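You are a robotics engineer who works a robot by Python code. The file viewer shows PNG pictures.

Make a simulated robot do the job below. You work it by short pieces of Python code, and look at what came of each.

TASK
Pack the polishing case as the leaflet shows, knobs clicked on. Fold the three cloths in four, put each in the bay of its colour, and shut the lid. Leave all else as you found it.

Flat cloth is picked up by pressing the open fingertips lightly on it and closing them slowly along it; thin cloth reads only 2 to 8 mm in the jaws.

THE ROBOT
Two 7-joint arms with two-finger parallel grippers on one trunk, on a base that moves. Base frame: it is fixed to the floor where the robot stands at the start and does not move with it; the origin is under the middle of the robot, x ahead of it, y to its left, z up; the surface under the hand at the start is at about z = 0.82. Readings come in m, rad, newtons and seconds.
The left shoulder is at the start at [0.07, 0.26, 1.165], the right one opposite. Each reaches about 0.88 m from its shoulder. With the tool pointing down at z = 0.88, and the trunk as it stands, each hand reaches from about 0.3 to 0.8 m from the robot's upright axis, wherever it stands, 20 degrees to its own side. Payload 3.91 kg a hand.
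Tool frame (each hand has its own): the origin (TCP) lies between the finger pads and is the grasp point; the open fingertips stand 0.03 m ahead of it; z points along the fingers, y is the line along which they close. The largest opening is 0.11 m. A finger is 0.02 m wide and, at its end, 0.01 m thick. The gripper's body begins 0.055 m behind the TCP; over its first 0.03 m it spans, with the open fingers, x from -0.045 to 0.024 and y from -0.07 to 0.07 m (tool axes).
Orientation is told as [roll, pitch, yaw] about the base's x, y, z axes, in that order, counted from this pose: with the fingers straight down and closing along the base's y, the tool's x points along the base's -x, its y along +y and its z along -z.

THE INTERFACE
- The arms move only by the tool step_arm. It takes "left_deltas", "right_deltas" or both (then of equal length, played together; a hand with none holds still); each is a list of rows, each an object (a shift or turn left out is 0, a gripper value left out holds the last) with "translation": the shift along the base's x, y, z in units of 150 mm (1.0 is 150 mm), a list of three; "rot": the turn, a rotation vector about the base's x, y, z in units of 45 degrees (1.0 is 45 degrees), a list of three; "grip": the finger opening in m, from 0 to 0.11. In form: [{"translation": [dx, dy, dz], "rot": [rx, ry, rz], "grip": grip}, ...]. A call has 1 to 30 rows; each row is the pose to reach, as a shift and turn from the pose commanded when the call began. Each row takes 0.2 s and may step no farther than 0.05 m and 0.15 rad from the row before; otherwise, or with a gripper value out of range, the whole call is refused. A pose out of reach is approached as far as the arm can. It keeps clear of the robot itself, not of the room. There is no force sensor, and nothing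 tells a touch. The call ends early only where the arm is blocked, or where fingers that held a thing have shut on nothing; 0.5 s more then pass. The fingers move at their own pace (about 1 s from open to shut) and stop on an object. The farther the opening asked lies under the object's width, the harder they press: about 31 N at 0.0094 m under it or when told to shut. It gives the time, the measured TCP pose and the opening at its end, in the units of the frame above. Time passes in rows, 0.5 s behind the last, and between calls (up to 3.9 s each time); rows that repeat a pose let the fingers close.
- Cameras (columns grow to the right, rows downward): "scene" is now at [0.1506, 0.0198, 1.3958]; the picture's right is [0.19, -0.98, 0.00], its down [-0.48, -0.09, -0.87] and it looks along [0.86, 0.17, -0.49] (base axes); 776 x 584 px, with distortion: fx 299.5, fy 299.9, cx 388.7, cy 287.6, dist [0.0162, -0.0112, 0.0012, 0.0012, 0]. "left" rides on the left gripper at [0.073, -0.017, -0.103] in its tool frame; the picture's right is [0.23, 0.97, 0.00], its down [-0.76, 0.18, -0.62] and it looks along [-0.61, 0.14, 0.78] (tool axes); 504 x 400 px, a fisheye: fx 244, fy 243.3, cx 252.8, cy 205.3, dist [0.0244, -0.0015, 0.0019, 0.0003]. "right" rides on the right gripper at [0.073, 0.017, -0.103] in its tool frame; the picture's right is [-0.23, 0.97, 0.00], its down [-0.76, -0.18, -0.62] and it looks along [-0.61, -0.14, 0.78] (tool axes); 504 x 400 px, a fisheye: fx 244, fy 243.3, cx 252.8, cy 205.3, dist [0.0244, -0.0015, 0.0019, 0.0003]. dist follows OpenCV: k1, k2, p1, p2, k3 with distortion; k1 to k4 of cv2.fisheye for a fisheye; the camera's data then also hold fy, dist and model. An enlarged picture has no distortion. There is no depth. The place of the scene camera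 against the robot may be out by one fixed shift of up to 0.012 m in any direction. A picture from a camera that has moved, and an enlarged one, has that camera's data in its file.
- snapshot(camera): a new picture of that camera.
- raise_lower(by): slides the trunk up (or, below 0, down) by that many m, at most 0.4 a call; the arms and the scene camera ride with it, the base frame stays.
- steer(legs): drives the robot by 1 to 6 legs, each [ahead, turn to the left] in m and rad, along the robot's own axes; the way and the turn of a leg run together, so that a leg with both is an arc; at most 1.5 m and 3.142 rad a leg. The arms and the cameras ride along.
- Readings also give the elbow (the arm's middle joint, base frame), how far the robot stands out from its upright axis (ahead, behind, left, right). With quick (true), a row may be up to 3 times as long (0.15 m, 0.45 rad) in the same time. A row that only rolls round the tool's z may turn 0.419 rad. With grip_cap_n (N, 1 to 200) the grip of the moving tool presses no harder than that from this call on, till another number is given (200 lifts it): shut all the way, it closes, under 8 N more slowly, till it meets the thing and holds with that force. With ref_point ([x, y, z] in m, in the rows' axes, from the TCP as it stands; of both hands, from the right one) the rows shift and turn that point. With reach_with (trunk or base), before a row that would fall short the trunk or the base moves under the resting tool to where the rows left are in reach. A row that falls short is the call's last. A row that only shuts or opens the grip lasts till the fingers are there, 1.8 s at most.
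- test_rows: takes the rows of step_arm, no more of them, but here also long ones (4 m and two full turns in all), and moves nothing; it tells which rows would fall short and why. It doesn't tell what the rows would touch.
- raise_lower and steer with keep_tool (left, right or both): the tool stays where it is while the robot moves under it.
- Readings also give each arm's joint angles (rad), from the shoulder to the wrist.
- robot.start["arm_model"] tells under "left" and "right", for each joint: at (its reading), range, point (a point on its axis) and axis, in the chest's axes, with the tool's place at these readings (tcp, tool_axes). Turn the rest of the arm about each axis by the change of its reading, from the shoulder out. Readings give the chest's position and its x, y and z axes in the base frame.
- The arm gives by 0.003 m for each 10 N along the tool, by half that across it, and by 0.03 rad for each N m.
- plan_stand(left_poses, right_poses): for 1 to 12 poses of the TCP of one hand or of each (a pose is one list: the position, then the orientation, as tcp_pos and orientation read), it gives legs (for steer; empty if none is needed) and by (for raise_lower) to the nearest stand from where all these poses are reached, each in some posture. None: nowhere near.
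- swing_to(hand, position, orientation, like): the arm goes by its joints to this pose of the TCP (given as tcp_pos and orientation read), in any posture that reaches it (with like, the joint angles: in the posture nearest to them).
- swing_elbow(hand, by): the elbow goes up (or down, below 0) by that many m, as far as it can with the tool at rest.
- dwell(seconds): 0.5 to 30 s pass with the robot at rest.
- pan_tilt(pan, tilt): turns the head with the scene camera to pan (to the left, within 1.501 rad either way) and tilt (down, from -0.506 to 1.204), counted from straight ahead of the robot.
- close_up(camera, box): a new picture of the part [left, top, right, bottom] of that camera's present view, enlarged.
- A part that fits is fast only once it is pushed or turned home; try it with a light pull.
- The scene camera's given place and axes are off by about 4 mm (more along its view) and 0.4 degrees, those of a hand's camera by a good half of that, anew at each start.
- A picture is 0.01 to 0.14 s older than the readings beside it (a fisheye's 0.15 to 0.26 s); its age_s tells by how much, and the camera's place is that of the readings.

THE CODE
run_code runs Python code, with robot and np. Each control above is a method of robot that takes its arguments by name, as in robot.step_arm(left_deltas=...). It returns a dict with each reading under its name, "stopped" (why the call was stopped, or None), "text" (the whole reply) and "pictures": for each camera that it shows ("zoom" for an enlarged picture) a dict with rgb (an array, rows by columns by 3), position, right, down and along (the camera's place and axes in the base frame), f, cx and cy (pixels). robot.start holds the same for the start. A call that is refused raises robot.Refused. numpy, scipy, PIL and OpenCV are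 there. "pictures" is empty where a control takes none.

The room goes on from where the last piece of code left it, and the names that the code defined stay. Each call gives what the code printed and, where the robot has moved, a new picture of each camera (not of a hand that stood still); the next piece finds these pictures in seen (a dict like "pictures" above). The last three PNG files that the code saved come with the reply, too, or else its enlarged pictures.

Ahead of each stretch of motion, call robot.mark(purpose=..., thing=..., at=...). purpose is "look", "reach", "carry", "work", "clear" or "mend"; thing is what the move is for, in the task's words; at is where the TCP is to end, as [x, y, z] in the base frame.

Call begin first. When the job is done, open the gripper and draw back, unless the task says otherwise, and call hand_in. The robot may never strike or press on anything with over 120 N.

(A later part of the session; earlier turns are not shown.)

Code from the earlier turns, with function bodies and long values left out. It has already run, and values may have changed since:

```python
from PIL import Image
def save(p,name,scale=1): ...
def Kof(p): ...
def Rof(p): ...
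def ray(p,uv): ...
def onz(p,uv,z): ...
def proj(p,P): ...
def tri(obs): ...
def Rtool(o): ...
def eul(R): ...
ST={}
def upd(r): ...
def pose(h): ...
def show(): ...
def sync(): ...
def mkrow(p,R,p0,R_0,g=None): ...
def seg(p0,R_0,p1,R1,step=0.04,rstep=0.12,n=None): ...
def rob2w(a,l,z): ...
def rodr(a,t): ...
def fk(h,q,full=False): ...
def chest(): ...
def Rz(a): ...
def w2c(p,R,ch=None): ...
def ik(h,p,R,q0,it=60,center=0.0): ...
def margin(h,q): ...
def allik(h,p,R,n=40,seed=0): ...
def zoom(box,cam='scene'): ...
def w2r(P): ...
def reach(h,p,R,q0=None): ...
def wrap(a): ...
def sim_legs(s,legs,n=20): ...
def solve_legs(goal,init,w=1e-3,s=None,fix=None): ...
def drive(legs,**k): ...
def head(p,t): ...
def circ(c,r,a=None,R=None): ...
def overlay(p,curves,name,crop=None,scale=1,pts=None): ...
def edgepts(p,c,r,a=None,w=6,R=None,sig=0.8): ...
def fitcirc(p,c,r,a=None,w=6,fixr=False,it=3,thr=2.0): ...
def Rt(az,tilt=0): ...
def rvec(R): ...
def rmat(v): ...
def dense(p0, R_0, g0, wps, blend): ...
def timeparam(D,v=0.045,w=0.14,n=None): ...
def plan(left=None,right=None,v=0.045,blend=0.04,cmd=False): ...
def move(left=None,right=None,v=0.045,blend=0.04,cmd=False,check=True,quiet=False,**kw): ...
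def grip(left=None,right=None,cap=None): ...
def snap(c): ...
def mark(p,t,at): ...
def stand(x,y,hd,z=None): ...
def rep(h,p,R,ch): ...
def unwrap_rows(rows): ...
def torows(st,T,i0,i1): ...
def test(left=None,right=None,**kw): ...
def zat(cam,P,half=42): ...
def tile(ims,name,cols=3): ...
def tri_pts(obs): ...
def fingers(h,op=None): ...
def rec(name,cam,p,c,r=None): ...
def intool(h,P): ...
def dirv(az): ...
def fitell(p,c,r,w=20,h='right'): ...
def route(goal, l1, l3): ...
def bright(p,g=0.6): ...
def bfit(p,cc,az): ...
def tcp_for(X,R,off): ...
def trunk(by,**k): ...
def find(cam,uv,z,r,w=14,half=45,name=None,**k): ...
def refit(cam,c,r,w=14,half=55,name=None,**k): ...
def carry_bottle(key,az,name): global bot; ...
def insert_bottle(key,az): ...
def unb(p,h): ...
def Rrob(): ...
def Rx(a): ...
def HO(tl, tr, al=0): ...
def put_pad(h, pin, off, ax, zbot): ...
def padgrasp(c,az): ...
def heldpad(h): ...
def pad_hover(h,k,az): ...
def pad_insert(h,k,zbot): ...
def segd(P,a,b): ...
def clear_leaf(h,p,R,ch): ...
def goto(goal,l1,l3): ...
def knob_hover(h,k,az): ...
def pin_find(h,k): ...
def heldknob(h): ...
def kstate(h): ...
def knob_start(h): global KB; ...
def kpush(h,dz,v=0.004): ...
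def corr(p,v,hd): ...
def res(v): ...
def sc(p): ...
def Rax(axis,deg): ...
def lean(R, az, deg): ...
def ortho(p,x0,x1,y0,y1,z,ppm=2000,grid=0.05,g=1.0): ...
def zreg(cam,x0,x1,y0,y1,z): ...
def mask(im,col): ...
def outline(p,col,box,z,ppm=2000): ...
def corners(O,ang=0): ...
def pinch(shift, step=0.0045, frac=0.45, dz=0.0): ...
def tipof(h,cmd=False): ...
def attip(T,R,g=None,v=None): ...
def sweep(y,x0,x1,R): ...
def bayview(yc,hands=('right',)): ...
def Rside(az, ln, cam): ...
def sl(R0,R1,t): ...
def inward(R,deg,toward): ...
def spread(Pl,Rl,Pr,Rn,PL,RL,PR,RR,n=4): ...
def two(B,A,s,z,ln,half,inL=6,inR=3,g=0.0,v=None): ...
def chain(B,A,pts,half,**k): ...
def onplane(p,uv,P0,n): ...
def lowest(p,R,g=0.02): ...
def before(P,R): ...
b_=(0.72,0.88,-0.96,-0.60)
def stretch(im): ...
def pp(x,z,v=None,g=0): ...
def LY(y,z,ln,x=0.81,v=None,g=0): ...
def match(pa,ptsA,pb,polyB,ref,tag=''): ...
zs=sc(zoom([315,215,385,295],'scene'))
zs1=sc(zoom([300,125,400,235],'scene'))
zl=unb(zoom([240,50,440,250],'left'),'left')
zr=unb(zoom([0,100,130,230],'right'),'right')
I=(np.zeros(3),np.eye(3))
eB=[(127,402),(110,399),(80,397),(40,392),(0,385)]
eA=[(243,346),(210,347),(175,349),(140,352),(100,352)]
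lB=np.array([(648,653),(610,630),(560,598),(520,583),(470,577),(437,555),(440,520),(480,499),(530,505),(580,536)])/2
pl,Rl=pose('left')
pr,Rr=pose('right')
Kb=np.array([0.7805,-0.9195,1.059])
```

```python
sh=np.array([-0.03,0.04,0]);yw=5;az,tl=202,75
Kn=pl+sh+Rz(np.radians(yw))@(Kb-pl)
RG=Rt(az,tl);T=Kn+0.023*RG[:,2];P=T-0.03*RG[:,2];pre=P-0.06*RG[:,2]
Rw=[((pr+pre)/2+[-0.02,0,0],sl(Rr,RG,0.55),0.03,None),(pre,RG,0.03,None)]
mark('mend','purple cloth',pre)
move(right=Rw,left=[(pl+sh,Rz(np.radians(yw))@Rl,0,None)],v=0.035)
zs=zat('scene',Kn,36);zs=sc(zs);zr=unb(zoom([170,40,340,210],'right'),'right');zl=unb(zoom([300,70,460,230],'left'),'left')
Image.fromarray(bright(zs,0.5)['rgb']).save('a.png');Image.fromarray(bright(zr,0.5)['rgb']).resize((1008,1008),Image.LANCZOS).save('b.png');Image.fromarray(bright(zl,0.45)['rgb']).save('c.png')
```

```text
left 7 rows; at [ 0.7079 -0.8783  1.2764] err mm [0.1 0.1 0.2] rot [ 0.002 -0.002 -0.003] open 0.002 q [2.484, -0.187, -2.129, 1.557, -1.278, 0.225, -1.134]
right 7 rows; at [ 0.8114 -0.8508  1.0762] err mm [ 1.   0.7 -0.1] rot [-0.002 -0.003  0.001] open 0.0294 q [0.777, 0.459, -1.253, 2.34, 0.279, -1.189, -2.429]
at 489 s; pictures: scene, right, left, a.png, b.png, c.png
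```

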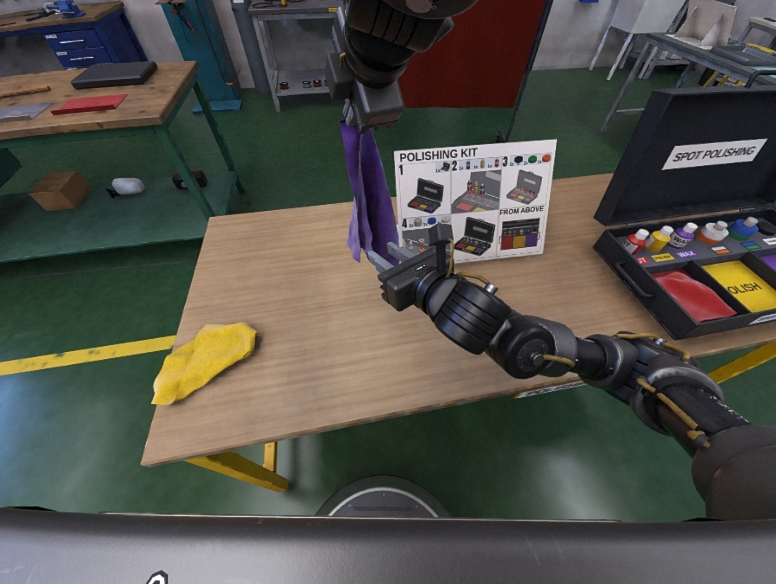

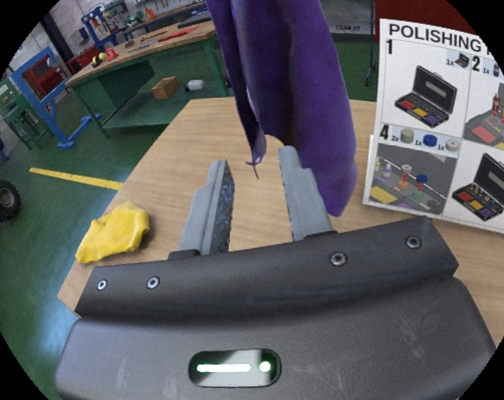

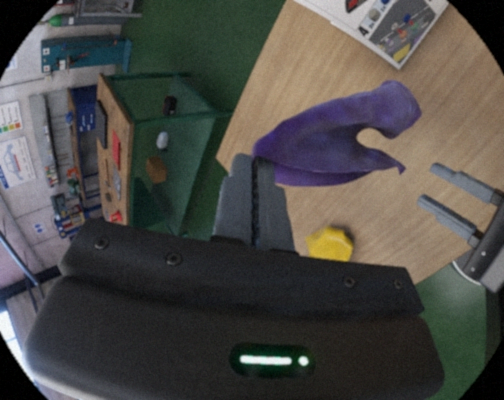

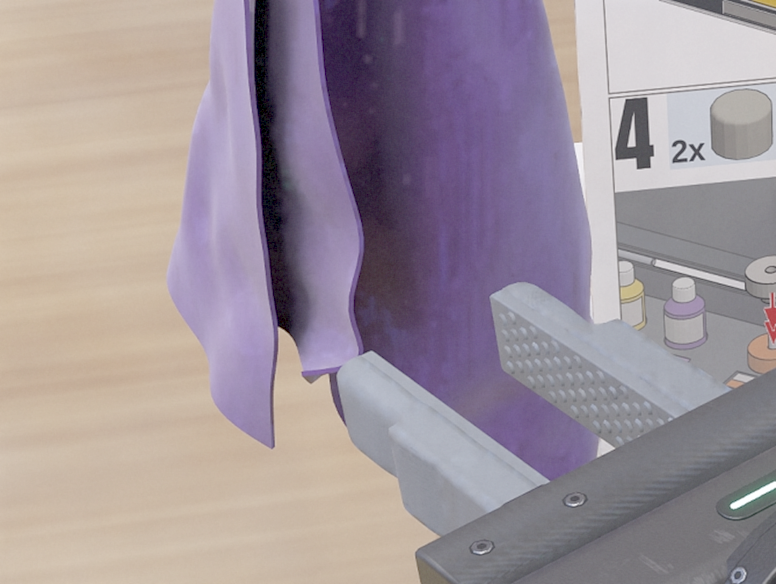

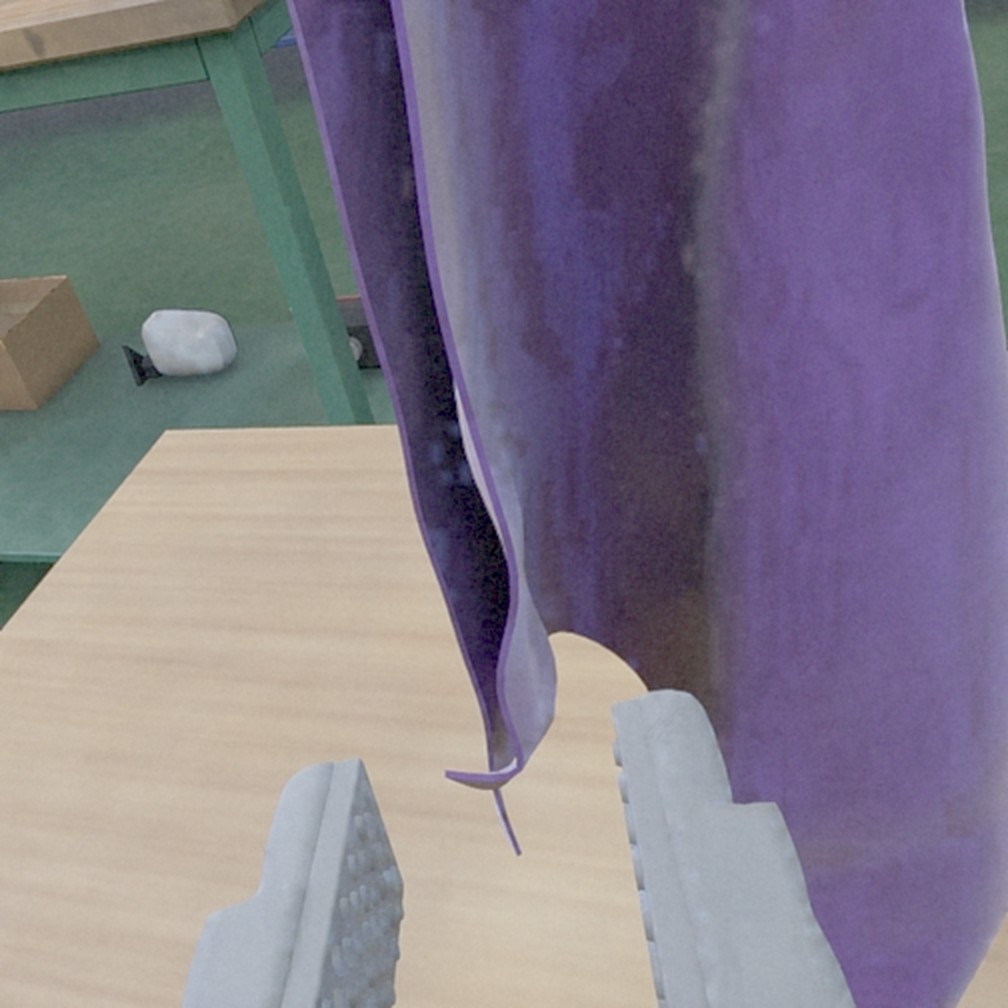

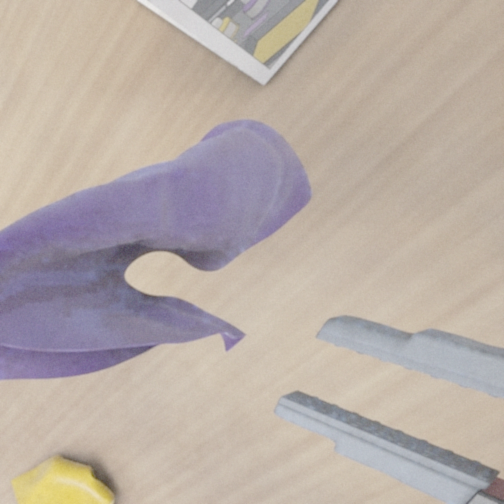

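```python
pr,Rr=pose('right');ref=(pr,Rr)
X,e=tri([(zs,(303,374)),(zr,(223,387)),(zl,(227,351))]);print('tip',Rr.T@(X-pr),e)
X,e=tri([(zr,(260,383)),(zl,(245,336))]);print('knee',Rr.T@(X-pr),e)
eB=np.array([(520,766),(505,725),(500,680),(515,600),(505,540),(480,460),(455,380),(425,200),(398,0)])/2
match(zs,[(359,345),(354,320),(352,295),(360,250),(350,200),(333,140),(322,60)],zr,eB,ref,'B')
eA=np.array([(520,855),(497,790),(490,740),(470,670),(440,580),(415,490),(395,400),(350,240),(290,0)])/2
match(zs,[(273,440),(273,380),(272,310),(263,240),(258,160),(250,60)],zr,eA,ref,'A');
```

```text
tip [-0.0183 -0.0155  0.0722] [0.001094725158889101, 0.0021238910374354754, 0.0013587933788564315]
knee [-0.0153 -0.0024  0.0649] [0.002103476177859255, 0.0021034761778589155]
B (359, 345) [ 0.7521 -0.8763  1.0417] e 0.0 [257. 376.] tool [-0.0165 -0.0013  0.0713]
B (354, 320) [ 0.7509 -0.877   1.0489] e 0.0 [252. 357.] tool [-0.0092 -0.0015  0.0708]
B (352, 295) [ 0.7486 -0.8768  1.0548] e 0.0 [251. 337.] tool [-0.003  -0.0005  0.0712]
B (360, 250) [ 0.7446 -0.8738  1.0646] e 0.0 [257. 303.] tool [0.0072 0.0038 0.0711]
B (350, 200) [ 0.7403 -0.8749  1.0763] e 0.0 [249. 260.] tool [0.0197 0.0043 0.0723]
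B (333, 140) [ 0.7372 -0.8776  1.0918] e 0.0 [232. 203.] tool [0.0356 0.0029 0.072 ]
B (322, 60) [ 0.7329 -0.8784  1.1108] e 0.0 [216. 121.] tool [0.0551 0.0038 0.0712]
A (273, 440) [ 0.7257 -0.8965  0.9865] e 0.0 [258. 422.] tool [-0.0615 -0.01    0.1167]
A (273, 380) [ 0.7278 -0.8953  1.0103] e 0.0 [247. 387.] tool [-0.0391 -0.0097  0.1081]
A (272, 310) [ 0.7278 -0.8939  1.0342] e 0.0 [237. 341.] tool [-0.0162 -0.0085  0.1014]
A (263, 240) [ 0.7276 -0.8945  1.0566] e 0.0 [220. 289.] tool [ 0.0056 -0.009   0.096 ]
A (258, 160) [ 0.727  -0.8939  1.0805] e 0.0 [202. 222.] tool [ 0.0287 -0.0083  0.0901]
A (250, 60) [ 0.726  -0.8936  1.108 ] e 0.0 [176. 125.] tool [ 0.0555 -0.0077  0.0836]
at 489 s; pictures: none, as the robot has not moved
```

```python
Tg=pr+Rr@np.array([0.001,0.002,0.0945])
w=[attip(Tg-0.035*Rr[:,2],Rr,0.02,0.012),attip(Tg,Rr,0.02,0.015)]
mark('mend','purple cloth',w[-1][0])
move(right=w)
grip(right=0.0)
zs=sc(zat('scene',Kn,36));zr=unb(zoom([170,40,340,210],'right'),'right')
tile([bright(zs,0.5)['rgb'],bright(zr,0.5)['rgb']],'a.png',2)
```

```text
right 6 rows; at [ 0.7528 -0.8728  1.0603] err mm [ 0.1 -0.4 -0. ] rot [-0.002  0.001  0.001] open 0.0204 q [0.892, 0.401, -1.299, 2.119, 0.134, -1.066, -2.215]
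right opening 0.002 None
at 492 s; pictures: scene, right, a.png
```

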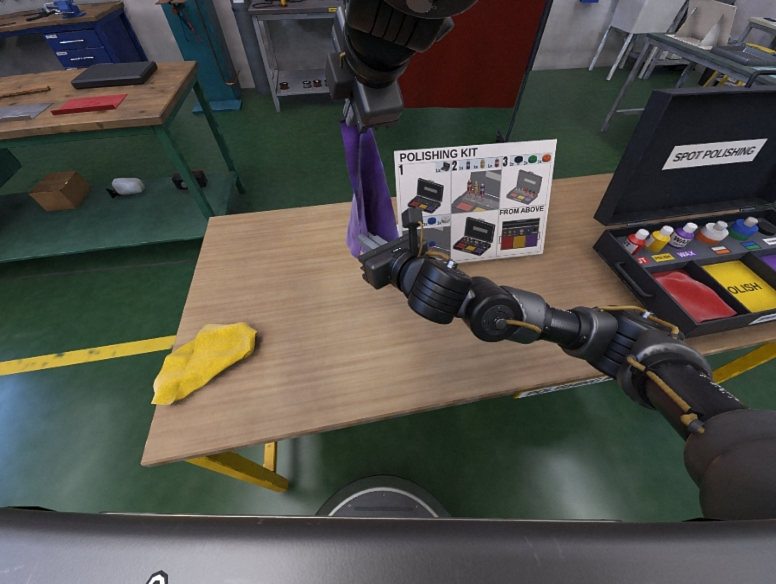

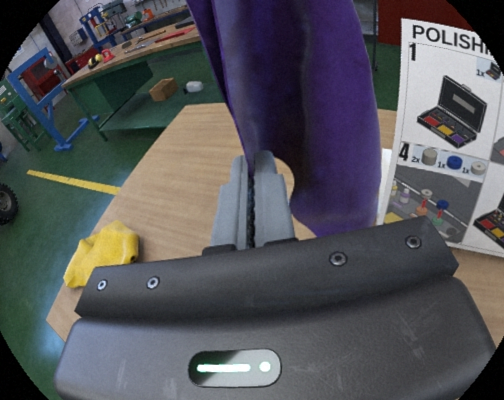

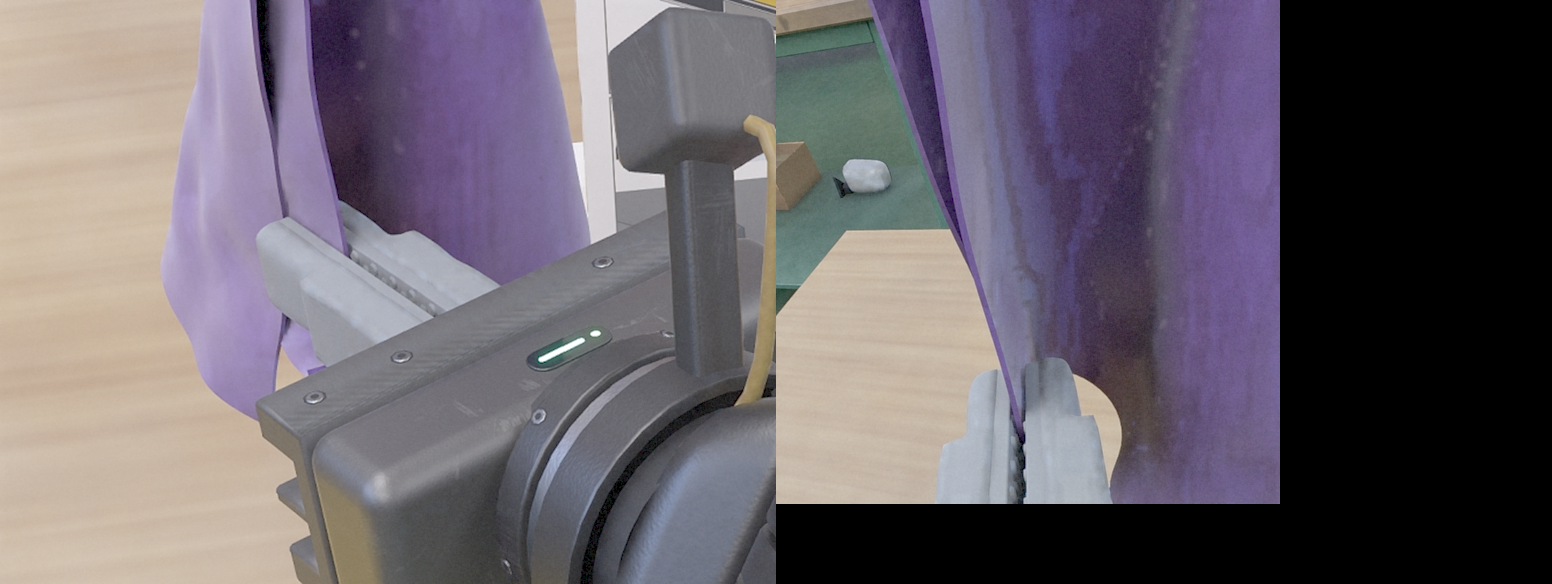

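```python
pl,Rl=pose('left');pr,Rr=pose('right');print(np.linalg.norm(tipof('left')-tipof('right')))
A=172;B=(0.85,-0.845)
l0,r0=two(B,A,0.0,1.14,20,0.116,inL=6,inR=4)
Lw,Rw=spread(pl,Rl,pr,Rr,l0[0],l0[1],r0[0],r0[1])
for i,dz in enumerate((0.02,0.03,0.02,0)):
    Lw[i]=(Lw[i][0]+[0,0,dz],)+Lw[i][1:];Rw[i]=(Rw[i][0]+[0,0,dz],)+Rw[i][1:]
st_,T_=plan(Lw,Rw,0.035);print([round(float(np.linalg.norm((a[0]+0.02*a[1][:,2])-(b[0]+0.02*b[1][:,2]))),3) for a,b in zip(T_['left'],T_['right'])])
L2,R2=chain(B,A,[(0.03,1.08,20),(0.17,0.925,28),(0.10,0.915,36),(0.06,0.88,41),(0.026,0.838,45)],0.118,inL=6,inR=4)
print(test(left=Lw+L2,right=Rw+R2))
print(test(left=Lw,right=Rw,v=0.035))
```

```text
0.20583220723657947
[0.211, 0.213, 0.213, 0.211, 0.211, 0.211, 0.212, 0.217, 0.222, 0.226, 0.23, 0.234]
(22, 'every row is in reach')
(12, 'every row is in reach')
at 494 s; pictures: scene
```

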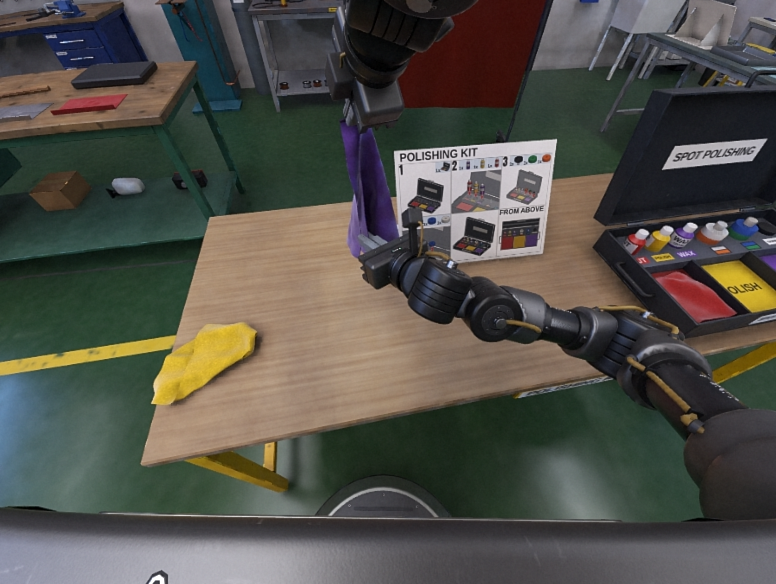

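```python
l0,r0=two(B,A,0.0,1.14,20,0.111,inL=6,inR=4)
Lw,Rw=spread(pl,Rl,pr,Rr,l0[0],l0[1],r0[0],r0[1])
for i,dz in enumerate((0.02,0.03,0.02,0)):
    Lw[i]=(Lw[i][0]+[0,0,dz],)+Lw[i][1:];Rw[i]=(Rw[i][0]+[0,0,dz],)+Rw[i][1:]
mark('mend','purple cloth',l0[0])
move(left=Lw,right=Rw,v=0.035)
zs=sc(zoom([270,200,510,380],'scene'));zr=unb(zoom([130,0,340,210],'right'),'right');zl=unb(zoom([170,0,380,210],'left'),'left')
Image.fromarray(bright(zs,0.55)['rgb']).save('a.png');tile([bright(zl,0.5)['rgb'],bright(zr,0.5)['rgb']],'b.png',2)
```

```text
left 12 rows; at [ 0.8443 -0.9598  1.1678] err mm [ 0.1 -0.4 -0.2] rot [-0.003 -0.001  0.002] open 0.002 q [2.395, 0.236, -1.941, 2.269, -1.023, 0.164, -1.051]
right 12 rows; at [ 0.8762 -0.7341  1.1682] err mm [0.3 0.3 0.1] rot [ 0.    -0.004 -0.003] open 0.002 q [2.239, 0.449, -1.789, 2.269, -1.229, 0.157, -1.396]
at 497 s; pictures: scene, right, left, a.png, b.png
```

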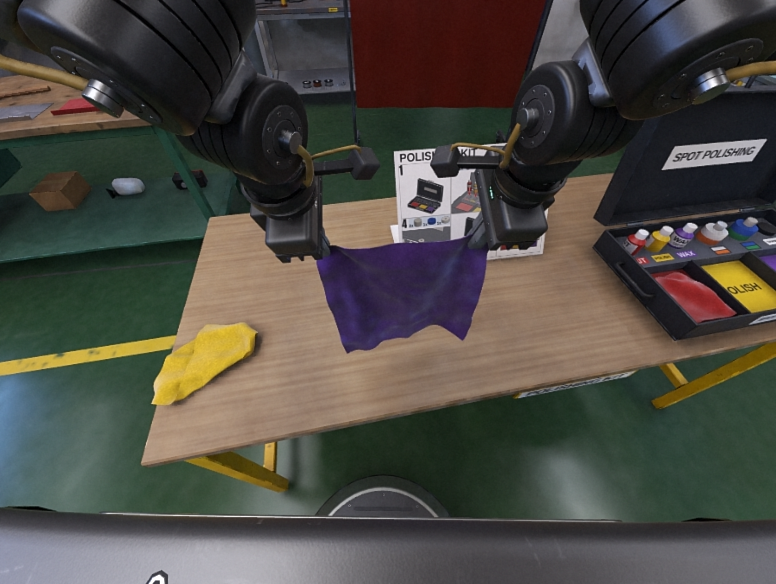

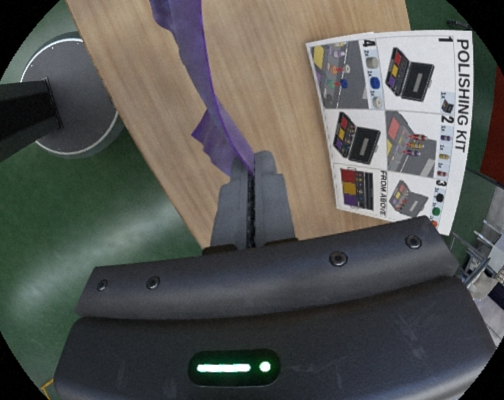

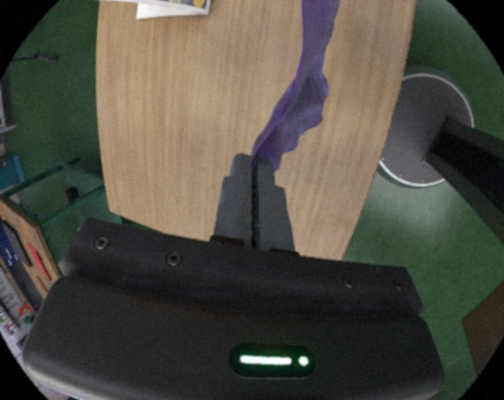

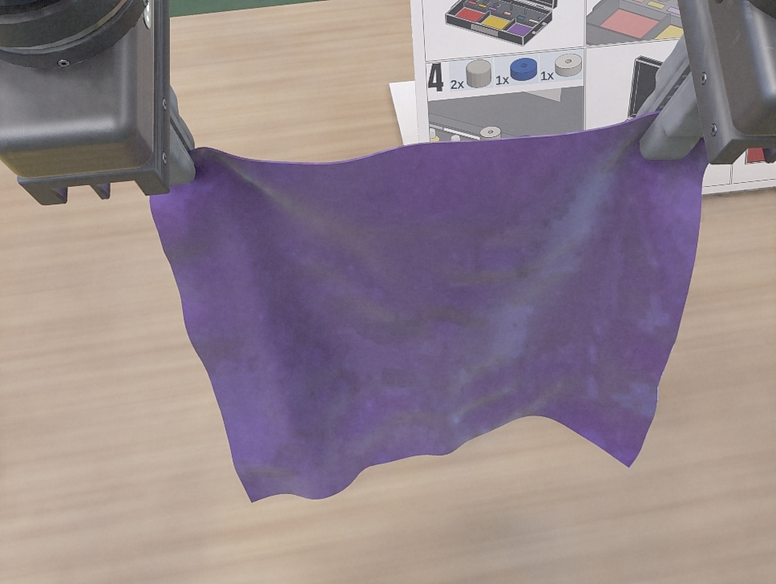

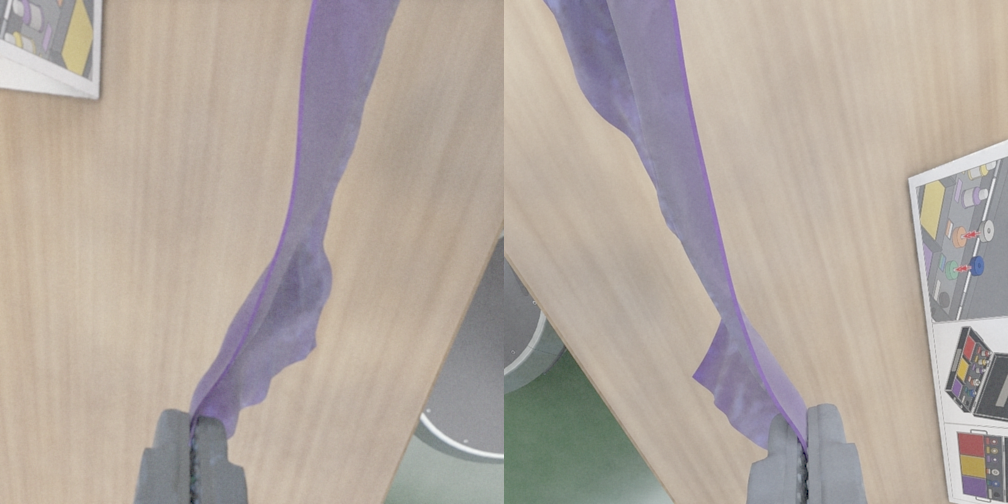

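```python
L2,R2=chain(B,A,[(0.008,1.10,20)],0.114,inL=6,inR=4)
L3,R3=chain(B,A,[(0.065,1.035,24),(0.172,0.933,28)],0.115,inL=6,inR=4)
mark('work','purple cloth',L3[-1][0])
move(left=L2+L3,right=R2+R3,v=0.028)
zs=sc(zoom([290,235,480,385],'scene'))
Image.fromarray(bright(zs,0.6)['rgb']).save('a.png')
Image.fromarray(ortho(zs,0.62,0.9,-1.04,-0.64,0.823,2500,grid=0.02,g=0.7)).save('b.png')
print(tipof('left'),tipof('right'))
```

```text
left 11 rows; at [ 0.6775 -0.9397  0.9596] err mm [0.4 0.3 0.3] rot [0.002 0.001 0.004] open 0.002 q [1.817, 0.209, -2.183, 1.747, -0.881, -0.346, -1.58]
right 11 rows; at [ 0.7095 -0.7076  0.9586] err mm [-0.4 -0.5 -0.8] rot [0.001 0.001 0.004] open 0.002 q [1.707, 0.347, -2.004, 1.676, -0.934, -0.347, -1.965]
[ 0.664  -0.9347  0.9333] [ 0.6953 -0.7078  0.9322]
at 500 s; pictures: scene, right, left, a.png, b.png
```

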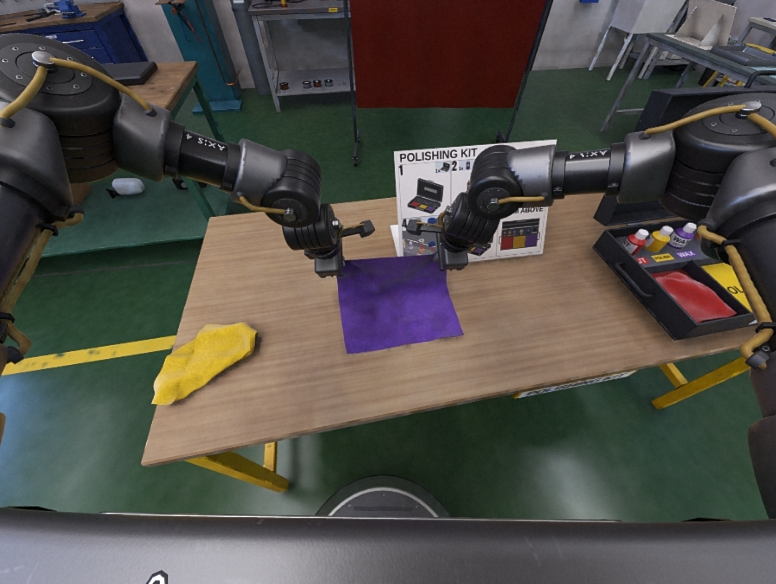

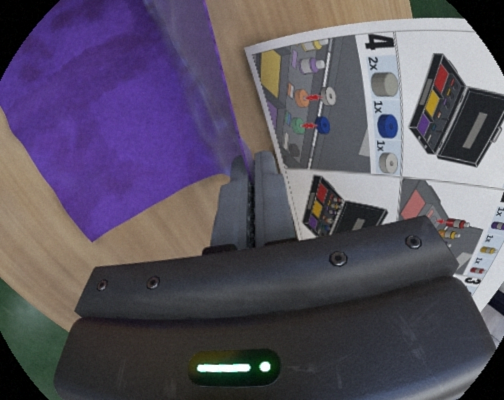

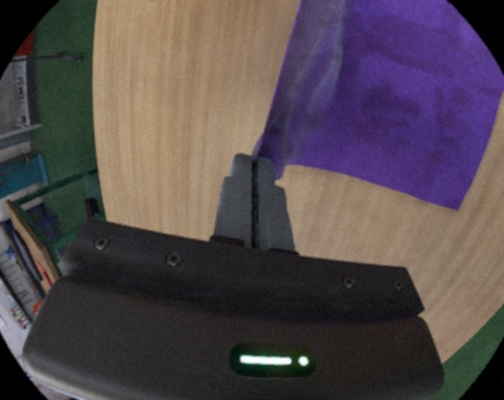

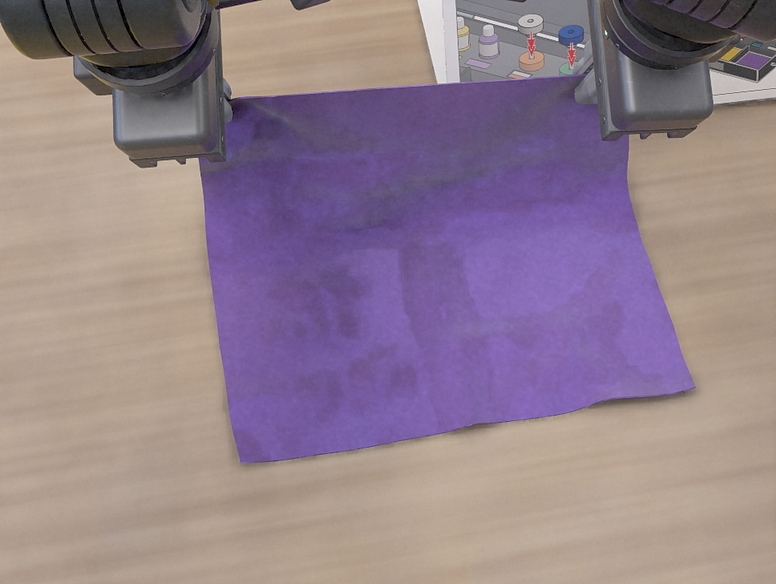

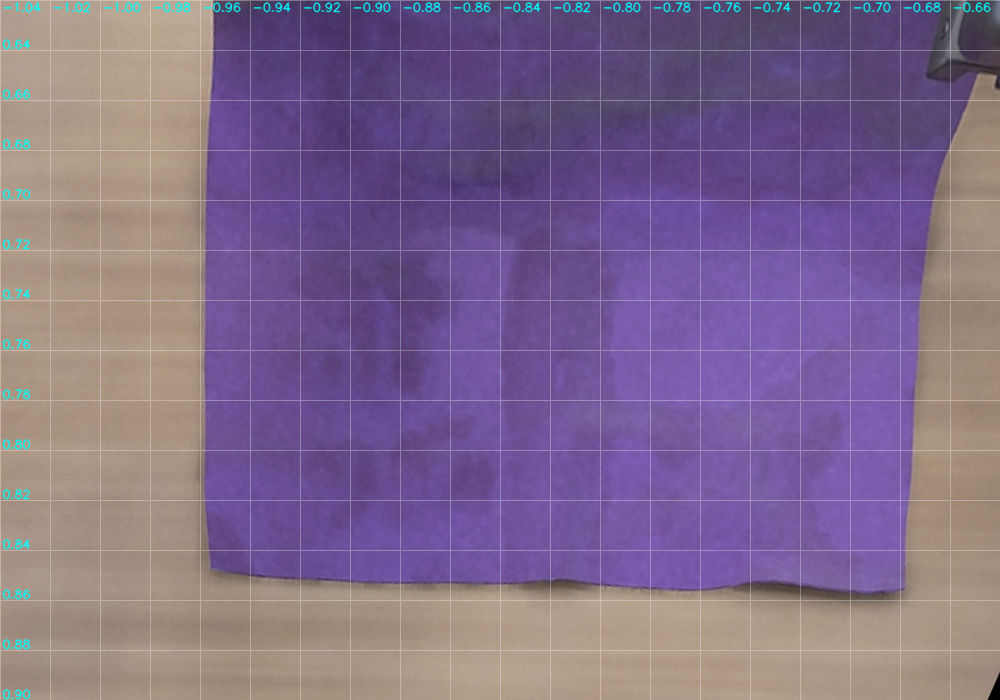

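```python
A=178;B=(0.853,-0.8225)
Lw=[];Rw=[]
for s,z,ln,ds in [(0.112,0.937,32,0.0),(0.058,0.902,39,0.004),(0.026,0.839,45,0.007)]:
    l,_=two(B,A,s-ds,z,ln,0.114,inL=6,inR=4);_,r=two(B,A,s+ds,z,ln,0.114,inL=6,inR=4);Lw.append(l);Rw.append(r)
print(lowest(*Lw[-1][:2],0.016),lowest(*Rw[-1][:2],0.016))
mark('work','purple cloth',Lw[-1][0])
move(left=Lw,right=Rw,v=0.025,blend=0.025)
zs=sc(zoom([320,280,490,380],'scene'));zl=unb(zoom([150,0,370,220],'left'),'left');zr=unb(zoom([140,10,360,230],'right'),'right')
Image.fromarray(bright(zs,0.6)['rgb']).save('a.png')
b_=(0.66,0.90,-1.0,-0.62)
tile([ortho(p_,*b_,0.826,2000,grid=0.02,g=0.6) for p_ in (zl,zr)],'c.png',2)
```

```text
(np.float64(0.846), np.float64(0.8255)) (np.float64(0.8472), np.float64(0.8258))
Traceback (most recent call last):
  File "code198", line 7, in <module>
    move(left=Lw,right=Rw,v=0.025,blend=0.025)
    ~~~~^^^^^^^^^^^^^^^^^^^^^^^^^^^^^^^^^^^^^^
  File "code20", line 62, in move
    if 'every row is in reach' not in t: raise RuntimeError('not moved: '+t)
                                         ^^^^^^^^^^^^^^^^^^^^^^^^^^^^^^^^^^^
RuntimeError: not moved: left hand would fall short: row 10 (row 10: joint 2, 5 at its end (1 is at the shoulder); short by 0.013 m and 0.017 rad; another posture of the arm reaches the last pose; with reach_with the robot looks for a place from which the rows are in reach)
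at 500 s; pictures: scene
```

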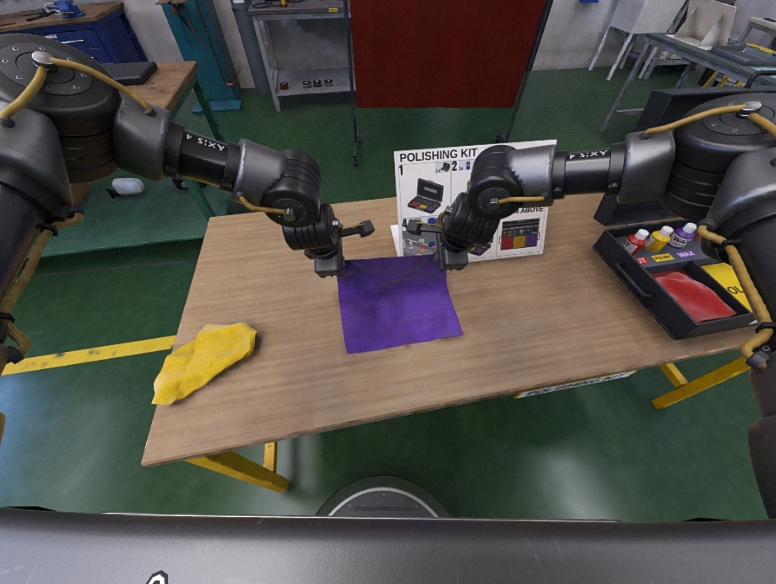

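```python
for lnL,inL in ((40,10),(36,12),(32,12)):
    Lw=[];Rw=[]
    for s,z,k,ds in [(0.112,0.937,0.25,0.0),(0.058,0.902,0.65,0.004),(0.026,0.838,1,0.007)]:
        l,_=two(B,A,s-ds,z,28+(lnL-28)*k,0.114,inL=6+(inL-6)*k,inR=4);_,r=two(B,A,s+ds,z,28+16*k,0.114,inL=6,inR=4);Lw.append(l);Rw.append(r)
    ex=[(Lw[-1][0]-0.025*Lw[-1][1][:,2]+[0,-0.008,0],Lw[-1][1],0.016,None)];exr=[(Rw[-1][0]-0.035*Rw[-1][1][:,2],Rw[-1][1],0.016,None)]
    t=test(left=Lw+ex,right=Rw+exr,v=0.025,blend=0.01)[1];print(lnL,inL,t[:150])
    if 'every' in t: break
print(lowest(*Lw[-1][:2],0.016),lowest(*Rw[-1][:2],0.016))
mark('work','purple cloth',Lw[-1][0])
move(left=Lw,right=Rw,v=0.025,blend=0.025)
zs=sc(zoom([320,280,490,380],'scene'));zl=unb(zoom([150,0,370,220],'left'),'left');zr=unb(zoom([140,10,360,230],'right'),'right')
Image.fromarray(bright(zs,0.6)['rgb']).save('a.png')
b_=(0.66,0.90,-1.0,-0.62)
tile([ortho(p_,*b_,0.826,2000,grid=0.02,g=0.6) for p_ in (zl,zr)],'c.png',2)
```

```text
40 10 every row is in reach
(np.float64(0.8511), np.float64(0.8251)) (np.float64(0.8481), np.float64(0.825))
left 10 rows; at [ 0.8488 -0.9418  0.8606] err mm [-0.  -0.2 -0. ] rot [-0.004  0.004 -0.002] open 0.002 q [1.569, -0.288, -2.443, 2.1, -1.412, -0.929, -0.382]
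right 10 rows; at [ 0.8448 -0.7066  0.8596] err mm [-0.  -0.5  0.1] rot [0.001 0.001 0.002] open 0.002 q [1.375, 0.597, -2.173, 2.119, -0.286, -1.11, -2.492]
at 502 s; pictures: scene, right, left, a.png, c.png
```

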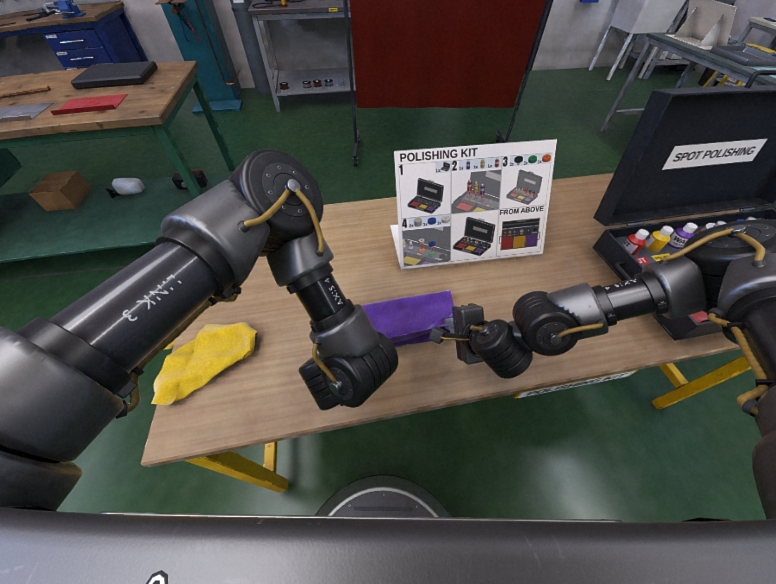

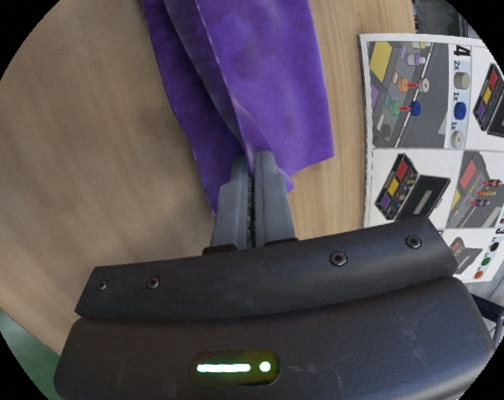

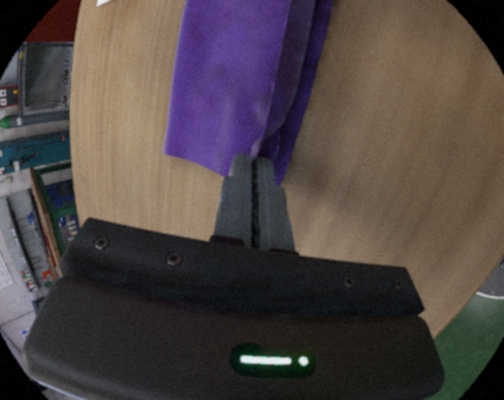

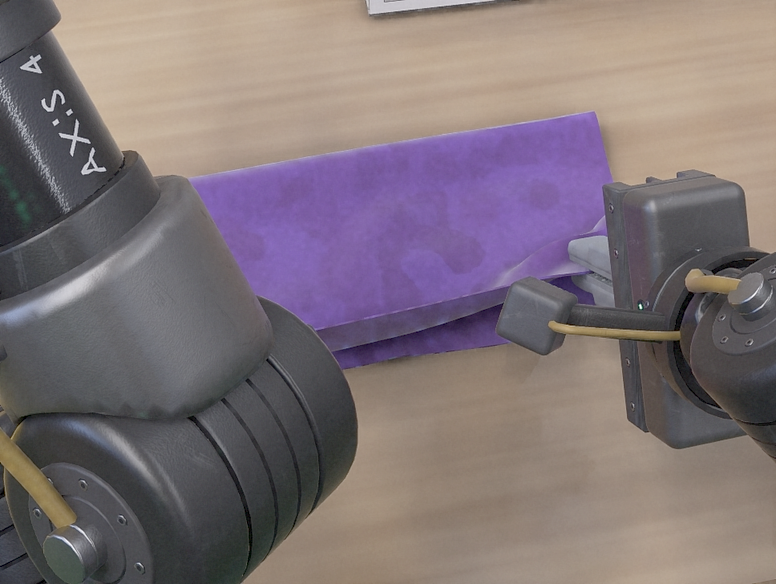

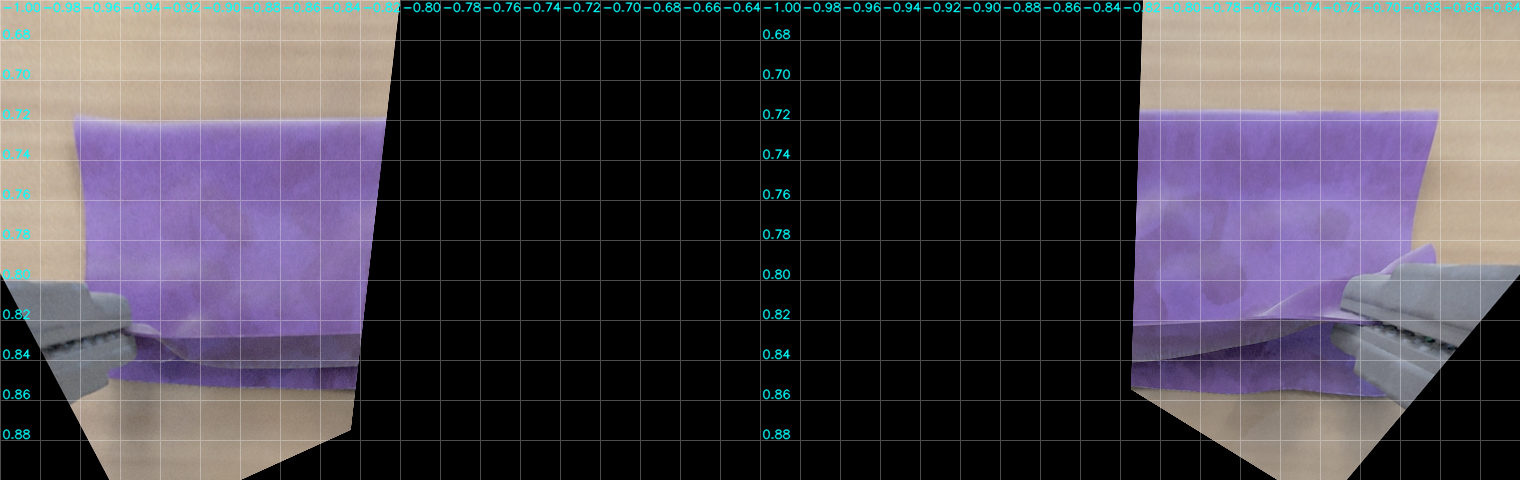

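```python
for lnL,inL in ((38,12),(34,12),(30,12)):
    l,_=two(B,A,0.001,0.838,lnL,0.1145,inL=inL,inR=4);_,r=two(B,A,0.012,0.839,44,0.1145,inL=6,inR=4)
    ex=[(l[0]-0.025*l[1][:,2]+[0,-0.008,0],l[1],0.016,None)];exr=[(r[0]-0.035*r[1][:,2],r[1],0.016,None)]
    t=test(left=[l]+ex,right=[r]+exr,v=0.012,blend=0.005)[1];print(lnL,inL,t[:150])
    if 'every' in t: break
mark('work','purple cloth',l[0])
move(left=[l],right=[r],v=0.012)
zs=sc(zoom([320,280,490,380],'scene'));zl=unb(zoom([150,0,370,220],'left'),'left');zr=unb(zoom([140,10,360,230],'right'),'right')
Image.fromarray(bright(zs,0.6)['rgb']).save('a.png')
tile([ortho(p_,*b_,0.826,2000,grid=0.02,g=0.6) for p_ in (zl,zr)],'c.png',2)
```

```text
38 12 every row is in reach
left 2 rows; at [ 0.8656 -0.9437  0.861 ] err mm [-0.2  0.1 -0.1] rot [ 0.001 -0.    -0.001] open 0.002 q [1.564, -0.288, -2.442, 2.154, -1.417, -0.962, -0.337]
right 2 rows; at [ 0.866  -0.7053  0.8611] err mm [0.1 1.  0.6] rot [-0.001  0.001  0.001] open 0.002 q [1.358, 0.627, -2.201, 2.182, -0.201, -1.166, -2.569]
at 503 s; pictures: scene, right, left, a.png, c.png
```

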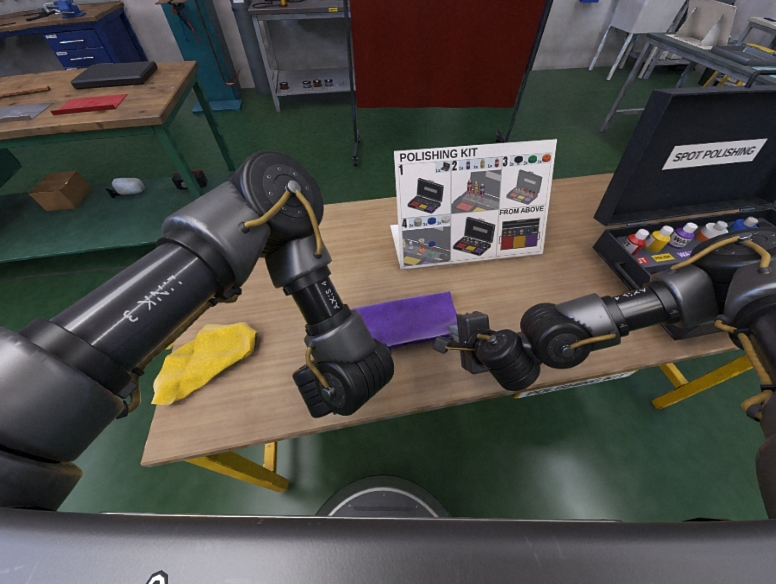

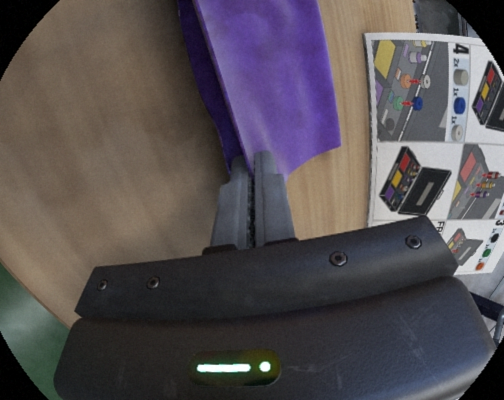

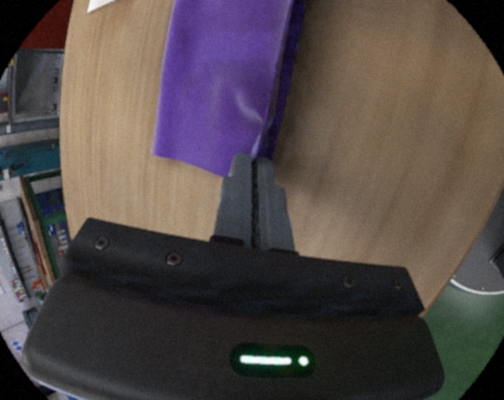

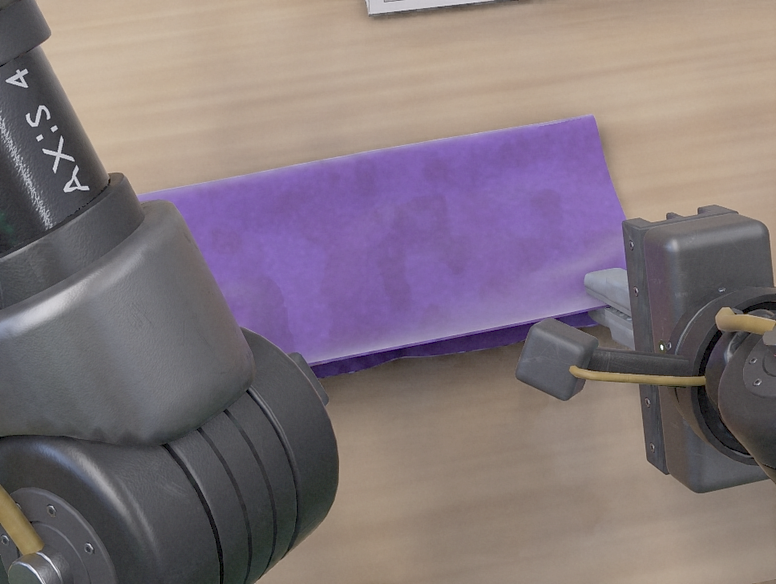

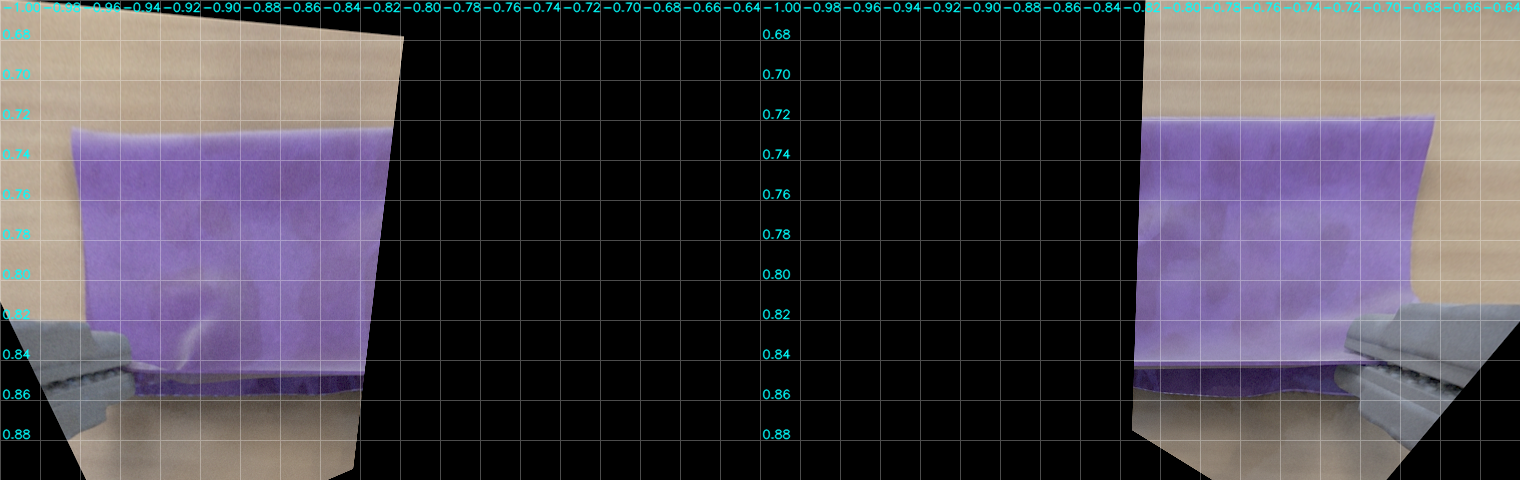

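```python
pl,Rl=pose('left');pr,Rr=pose('right')
bx,by,bh=ST['robot x, y, heading'];dth=np.radians(192)-bh;c0=np.array([bx,by,0])
RLg=Rside(90,55,'l')
HL=before([0.85,-1.445,0.93],RLg);HR=before([0.80,-0.90,1.04],Rt(200,30))
Lw=[(pl-0.026*Rl[:,2]+[0,-0.008,0],Rl,0.016,0.015),(pl+[-0.02,-0.12,0.07],sl(Rl,HL[1],0.35),0.025,None),(HL[0],HL[1],0.03,None)]
Rw=[(pr-0.036*Rr[:,2],Rr,0.016,0.015),(pr+[0.0,0,0.11],sl(Rr,HR[1],0.4),0.025,None),(HR[0],HR[1],0.03,None)]
print(HL[0],HR[0],test(left=Lw,right=Rw,blend=0.015))
```

```text
[ 0.6921 -1.2141  0.93  ] [ 0.8785 -0.6995  1.04  ] (17, 'every row is in reach')
at 503 s; pictures: scene
```

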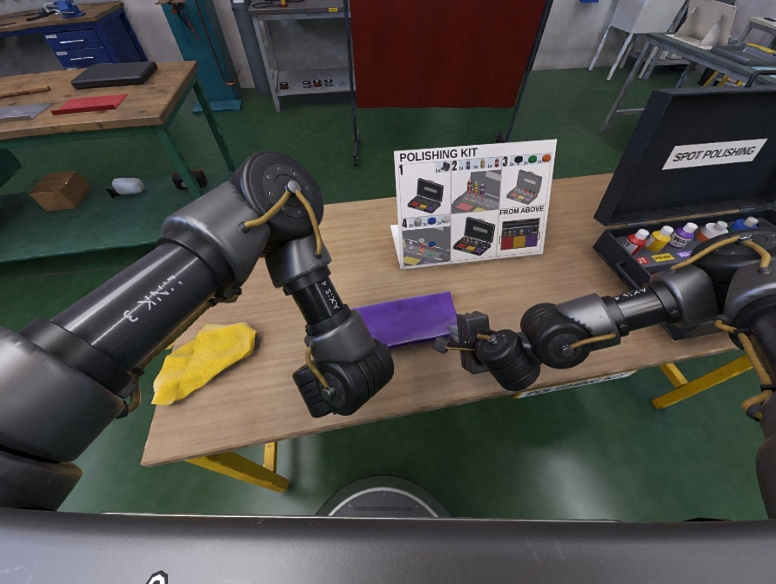

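```python
mark('clear','purple cloth',Lw[0][0])
grip(left=0.016,right=0.016)
mark('mend','yellow cloth',[0.85,-1.445,0.93])
move(left=Lw,right=Rw,blend=0.015)
drive([[0,float(dth)]])
zp=zreg('scene',0.68,0.90,-1.0,-0.64,0.825);zy=zreg('scene',0.70,0.92,-1.40,-1.14,0.825)
tile([bright(zp,0.6)['rgb'],bright(zy,0.8)['rgb']],'a.png',2)
```

```text
left opening 0.0159 None
right opening 0.0159 None
left 17 rows; at [ 0.6924 -1.2144  0.9305] err mm [ 0.3 -0.3  0.5] rot [-0.002 -0.004  0.004] open 0.0309 q [1.532, 0.887, -2.115, 1.185, -0.74, 1.122, -1.225]
right 17 rows; at [ 0.8787 -0.7008  1.0397] err mm [ 0.2 -1.3 -0.3] rot [-0.002  0.002  0.002] open 0.0289 q [2.07, 0.358, -2.154, 2.435, -1.103, -0.482, 0.269]
left [0.8521, -1.4446, 0.9306] [0.958, -0.003, 0.005] 0.0309 [1.532, 0.888, -2.117, 1.187, -0.74, 1.121, -1.227] [1.08, -1.567, 1.226]
right [0.8012, -0.8993, 1.0399] [-0.002, 0.525, 0.351] 0.0289 [2.07, 0.361, -2.154, 2.436, -1.105, -0.48, 0.265] [0.822, -0.695, 1.411]
base [1.2874, -0.9697, -2.929] chest [1.2871, -0.9719, 1.2521] t 510.0 stopped None
[]
at 510 s; pictures: scene, right, left, a.png
```

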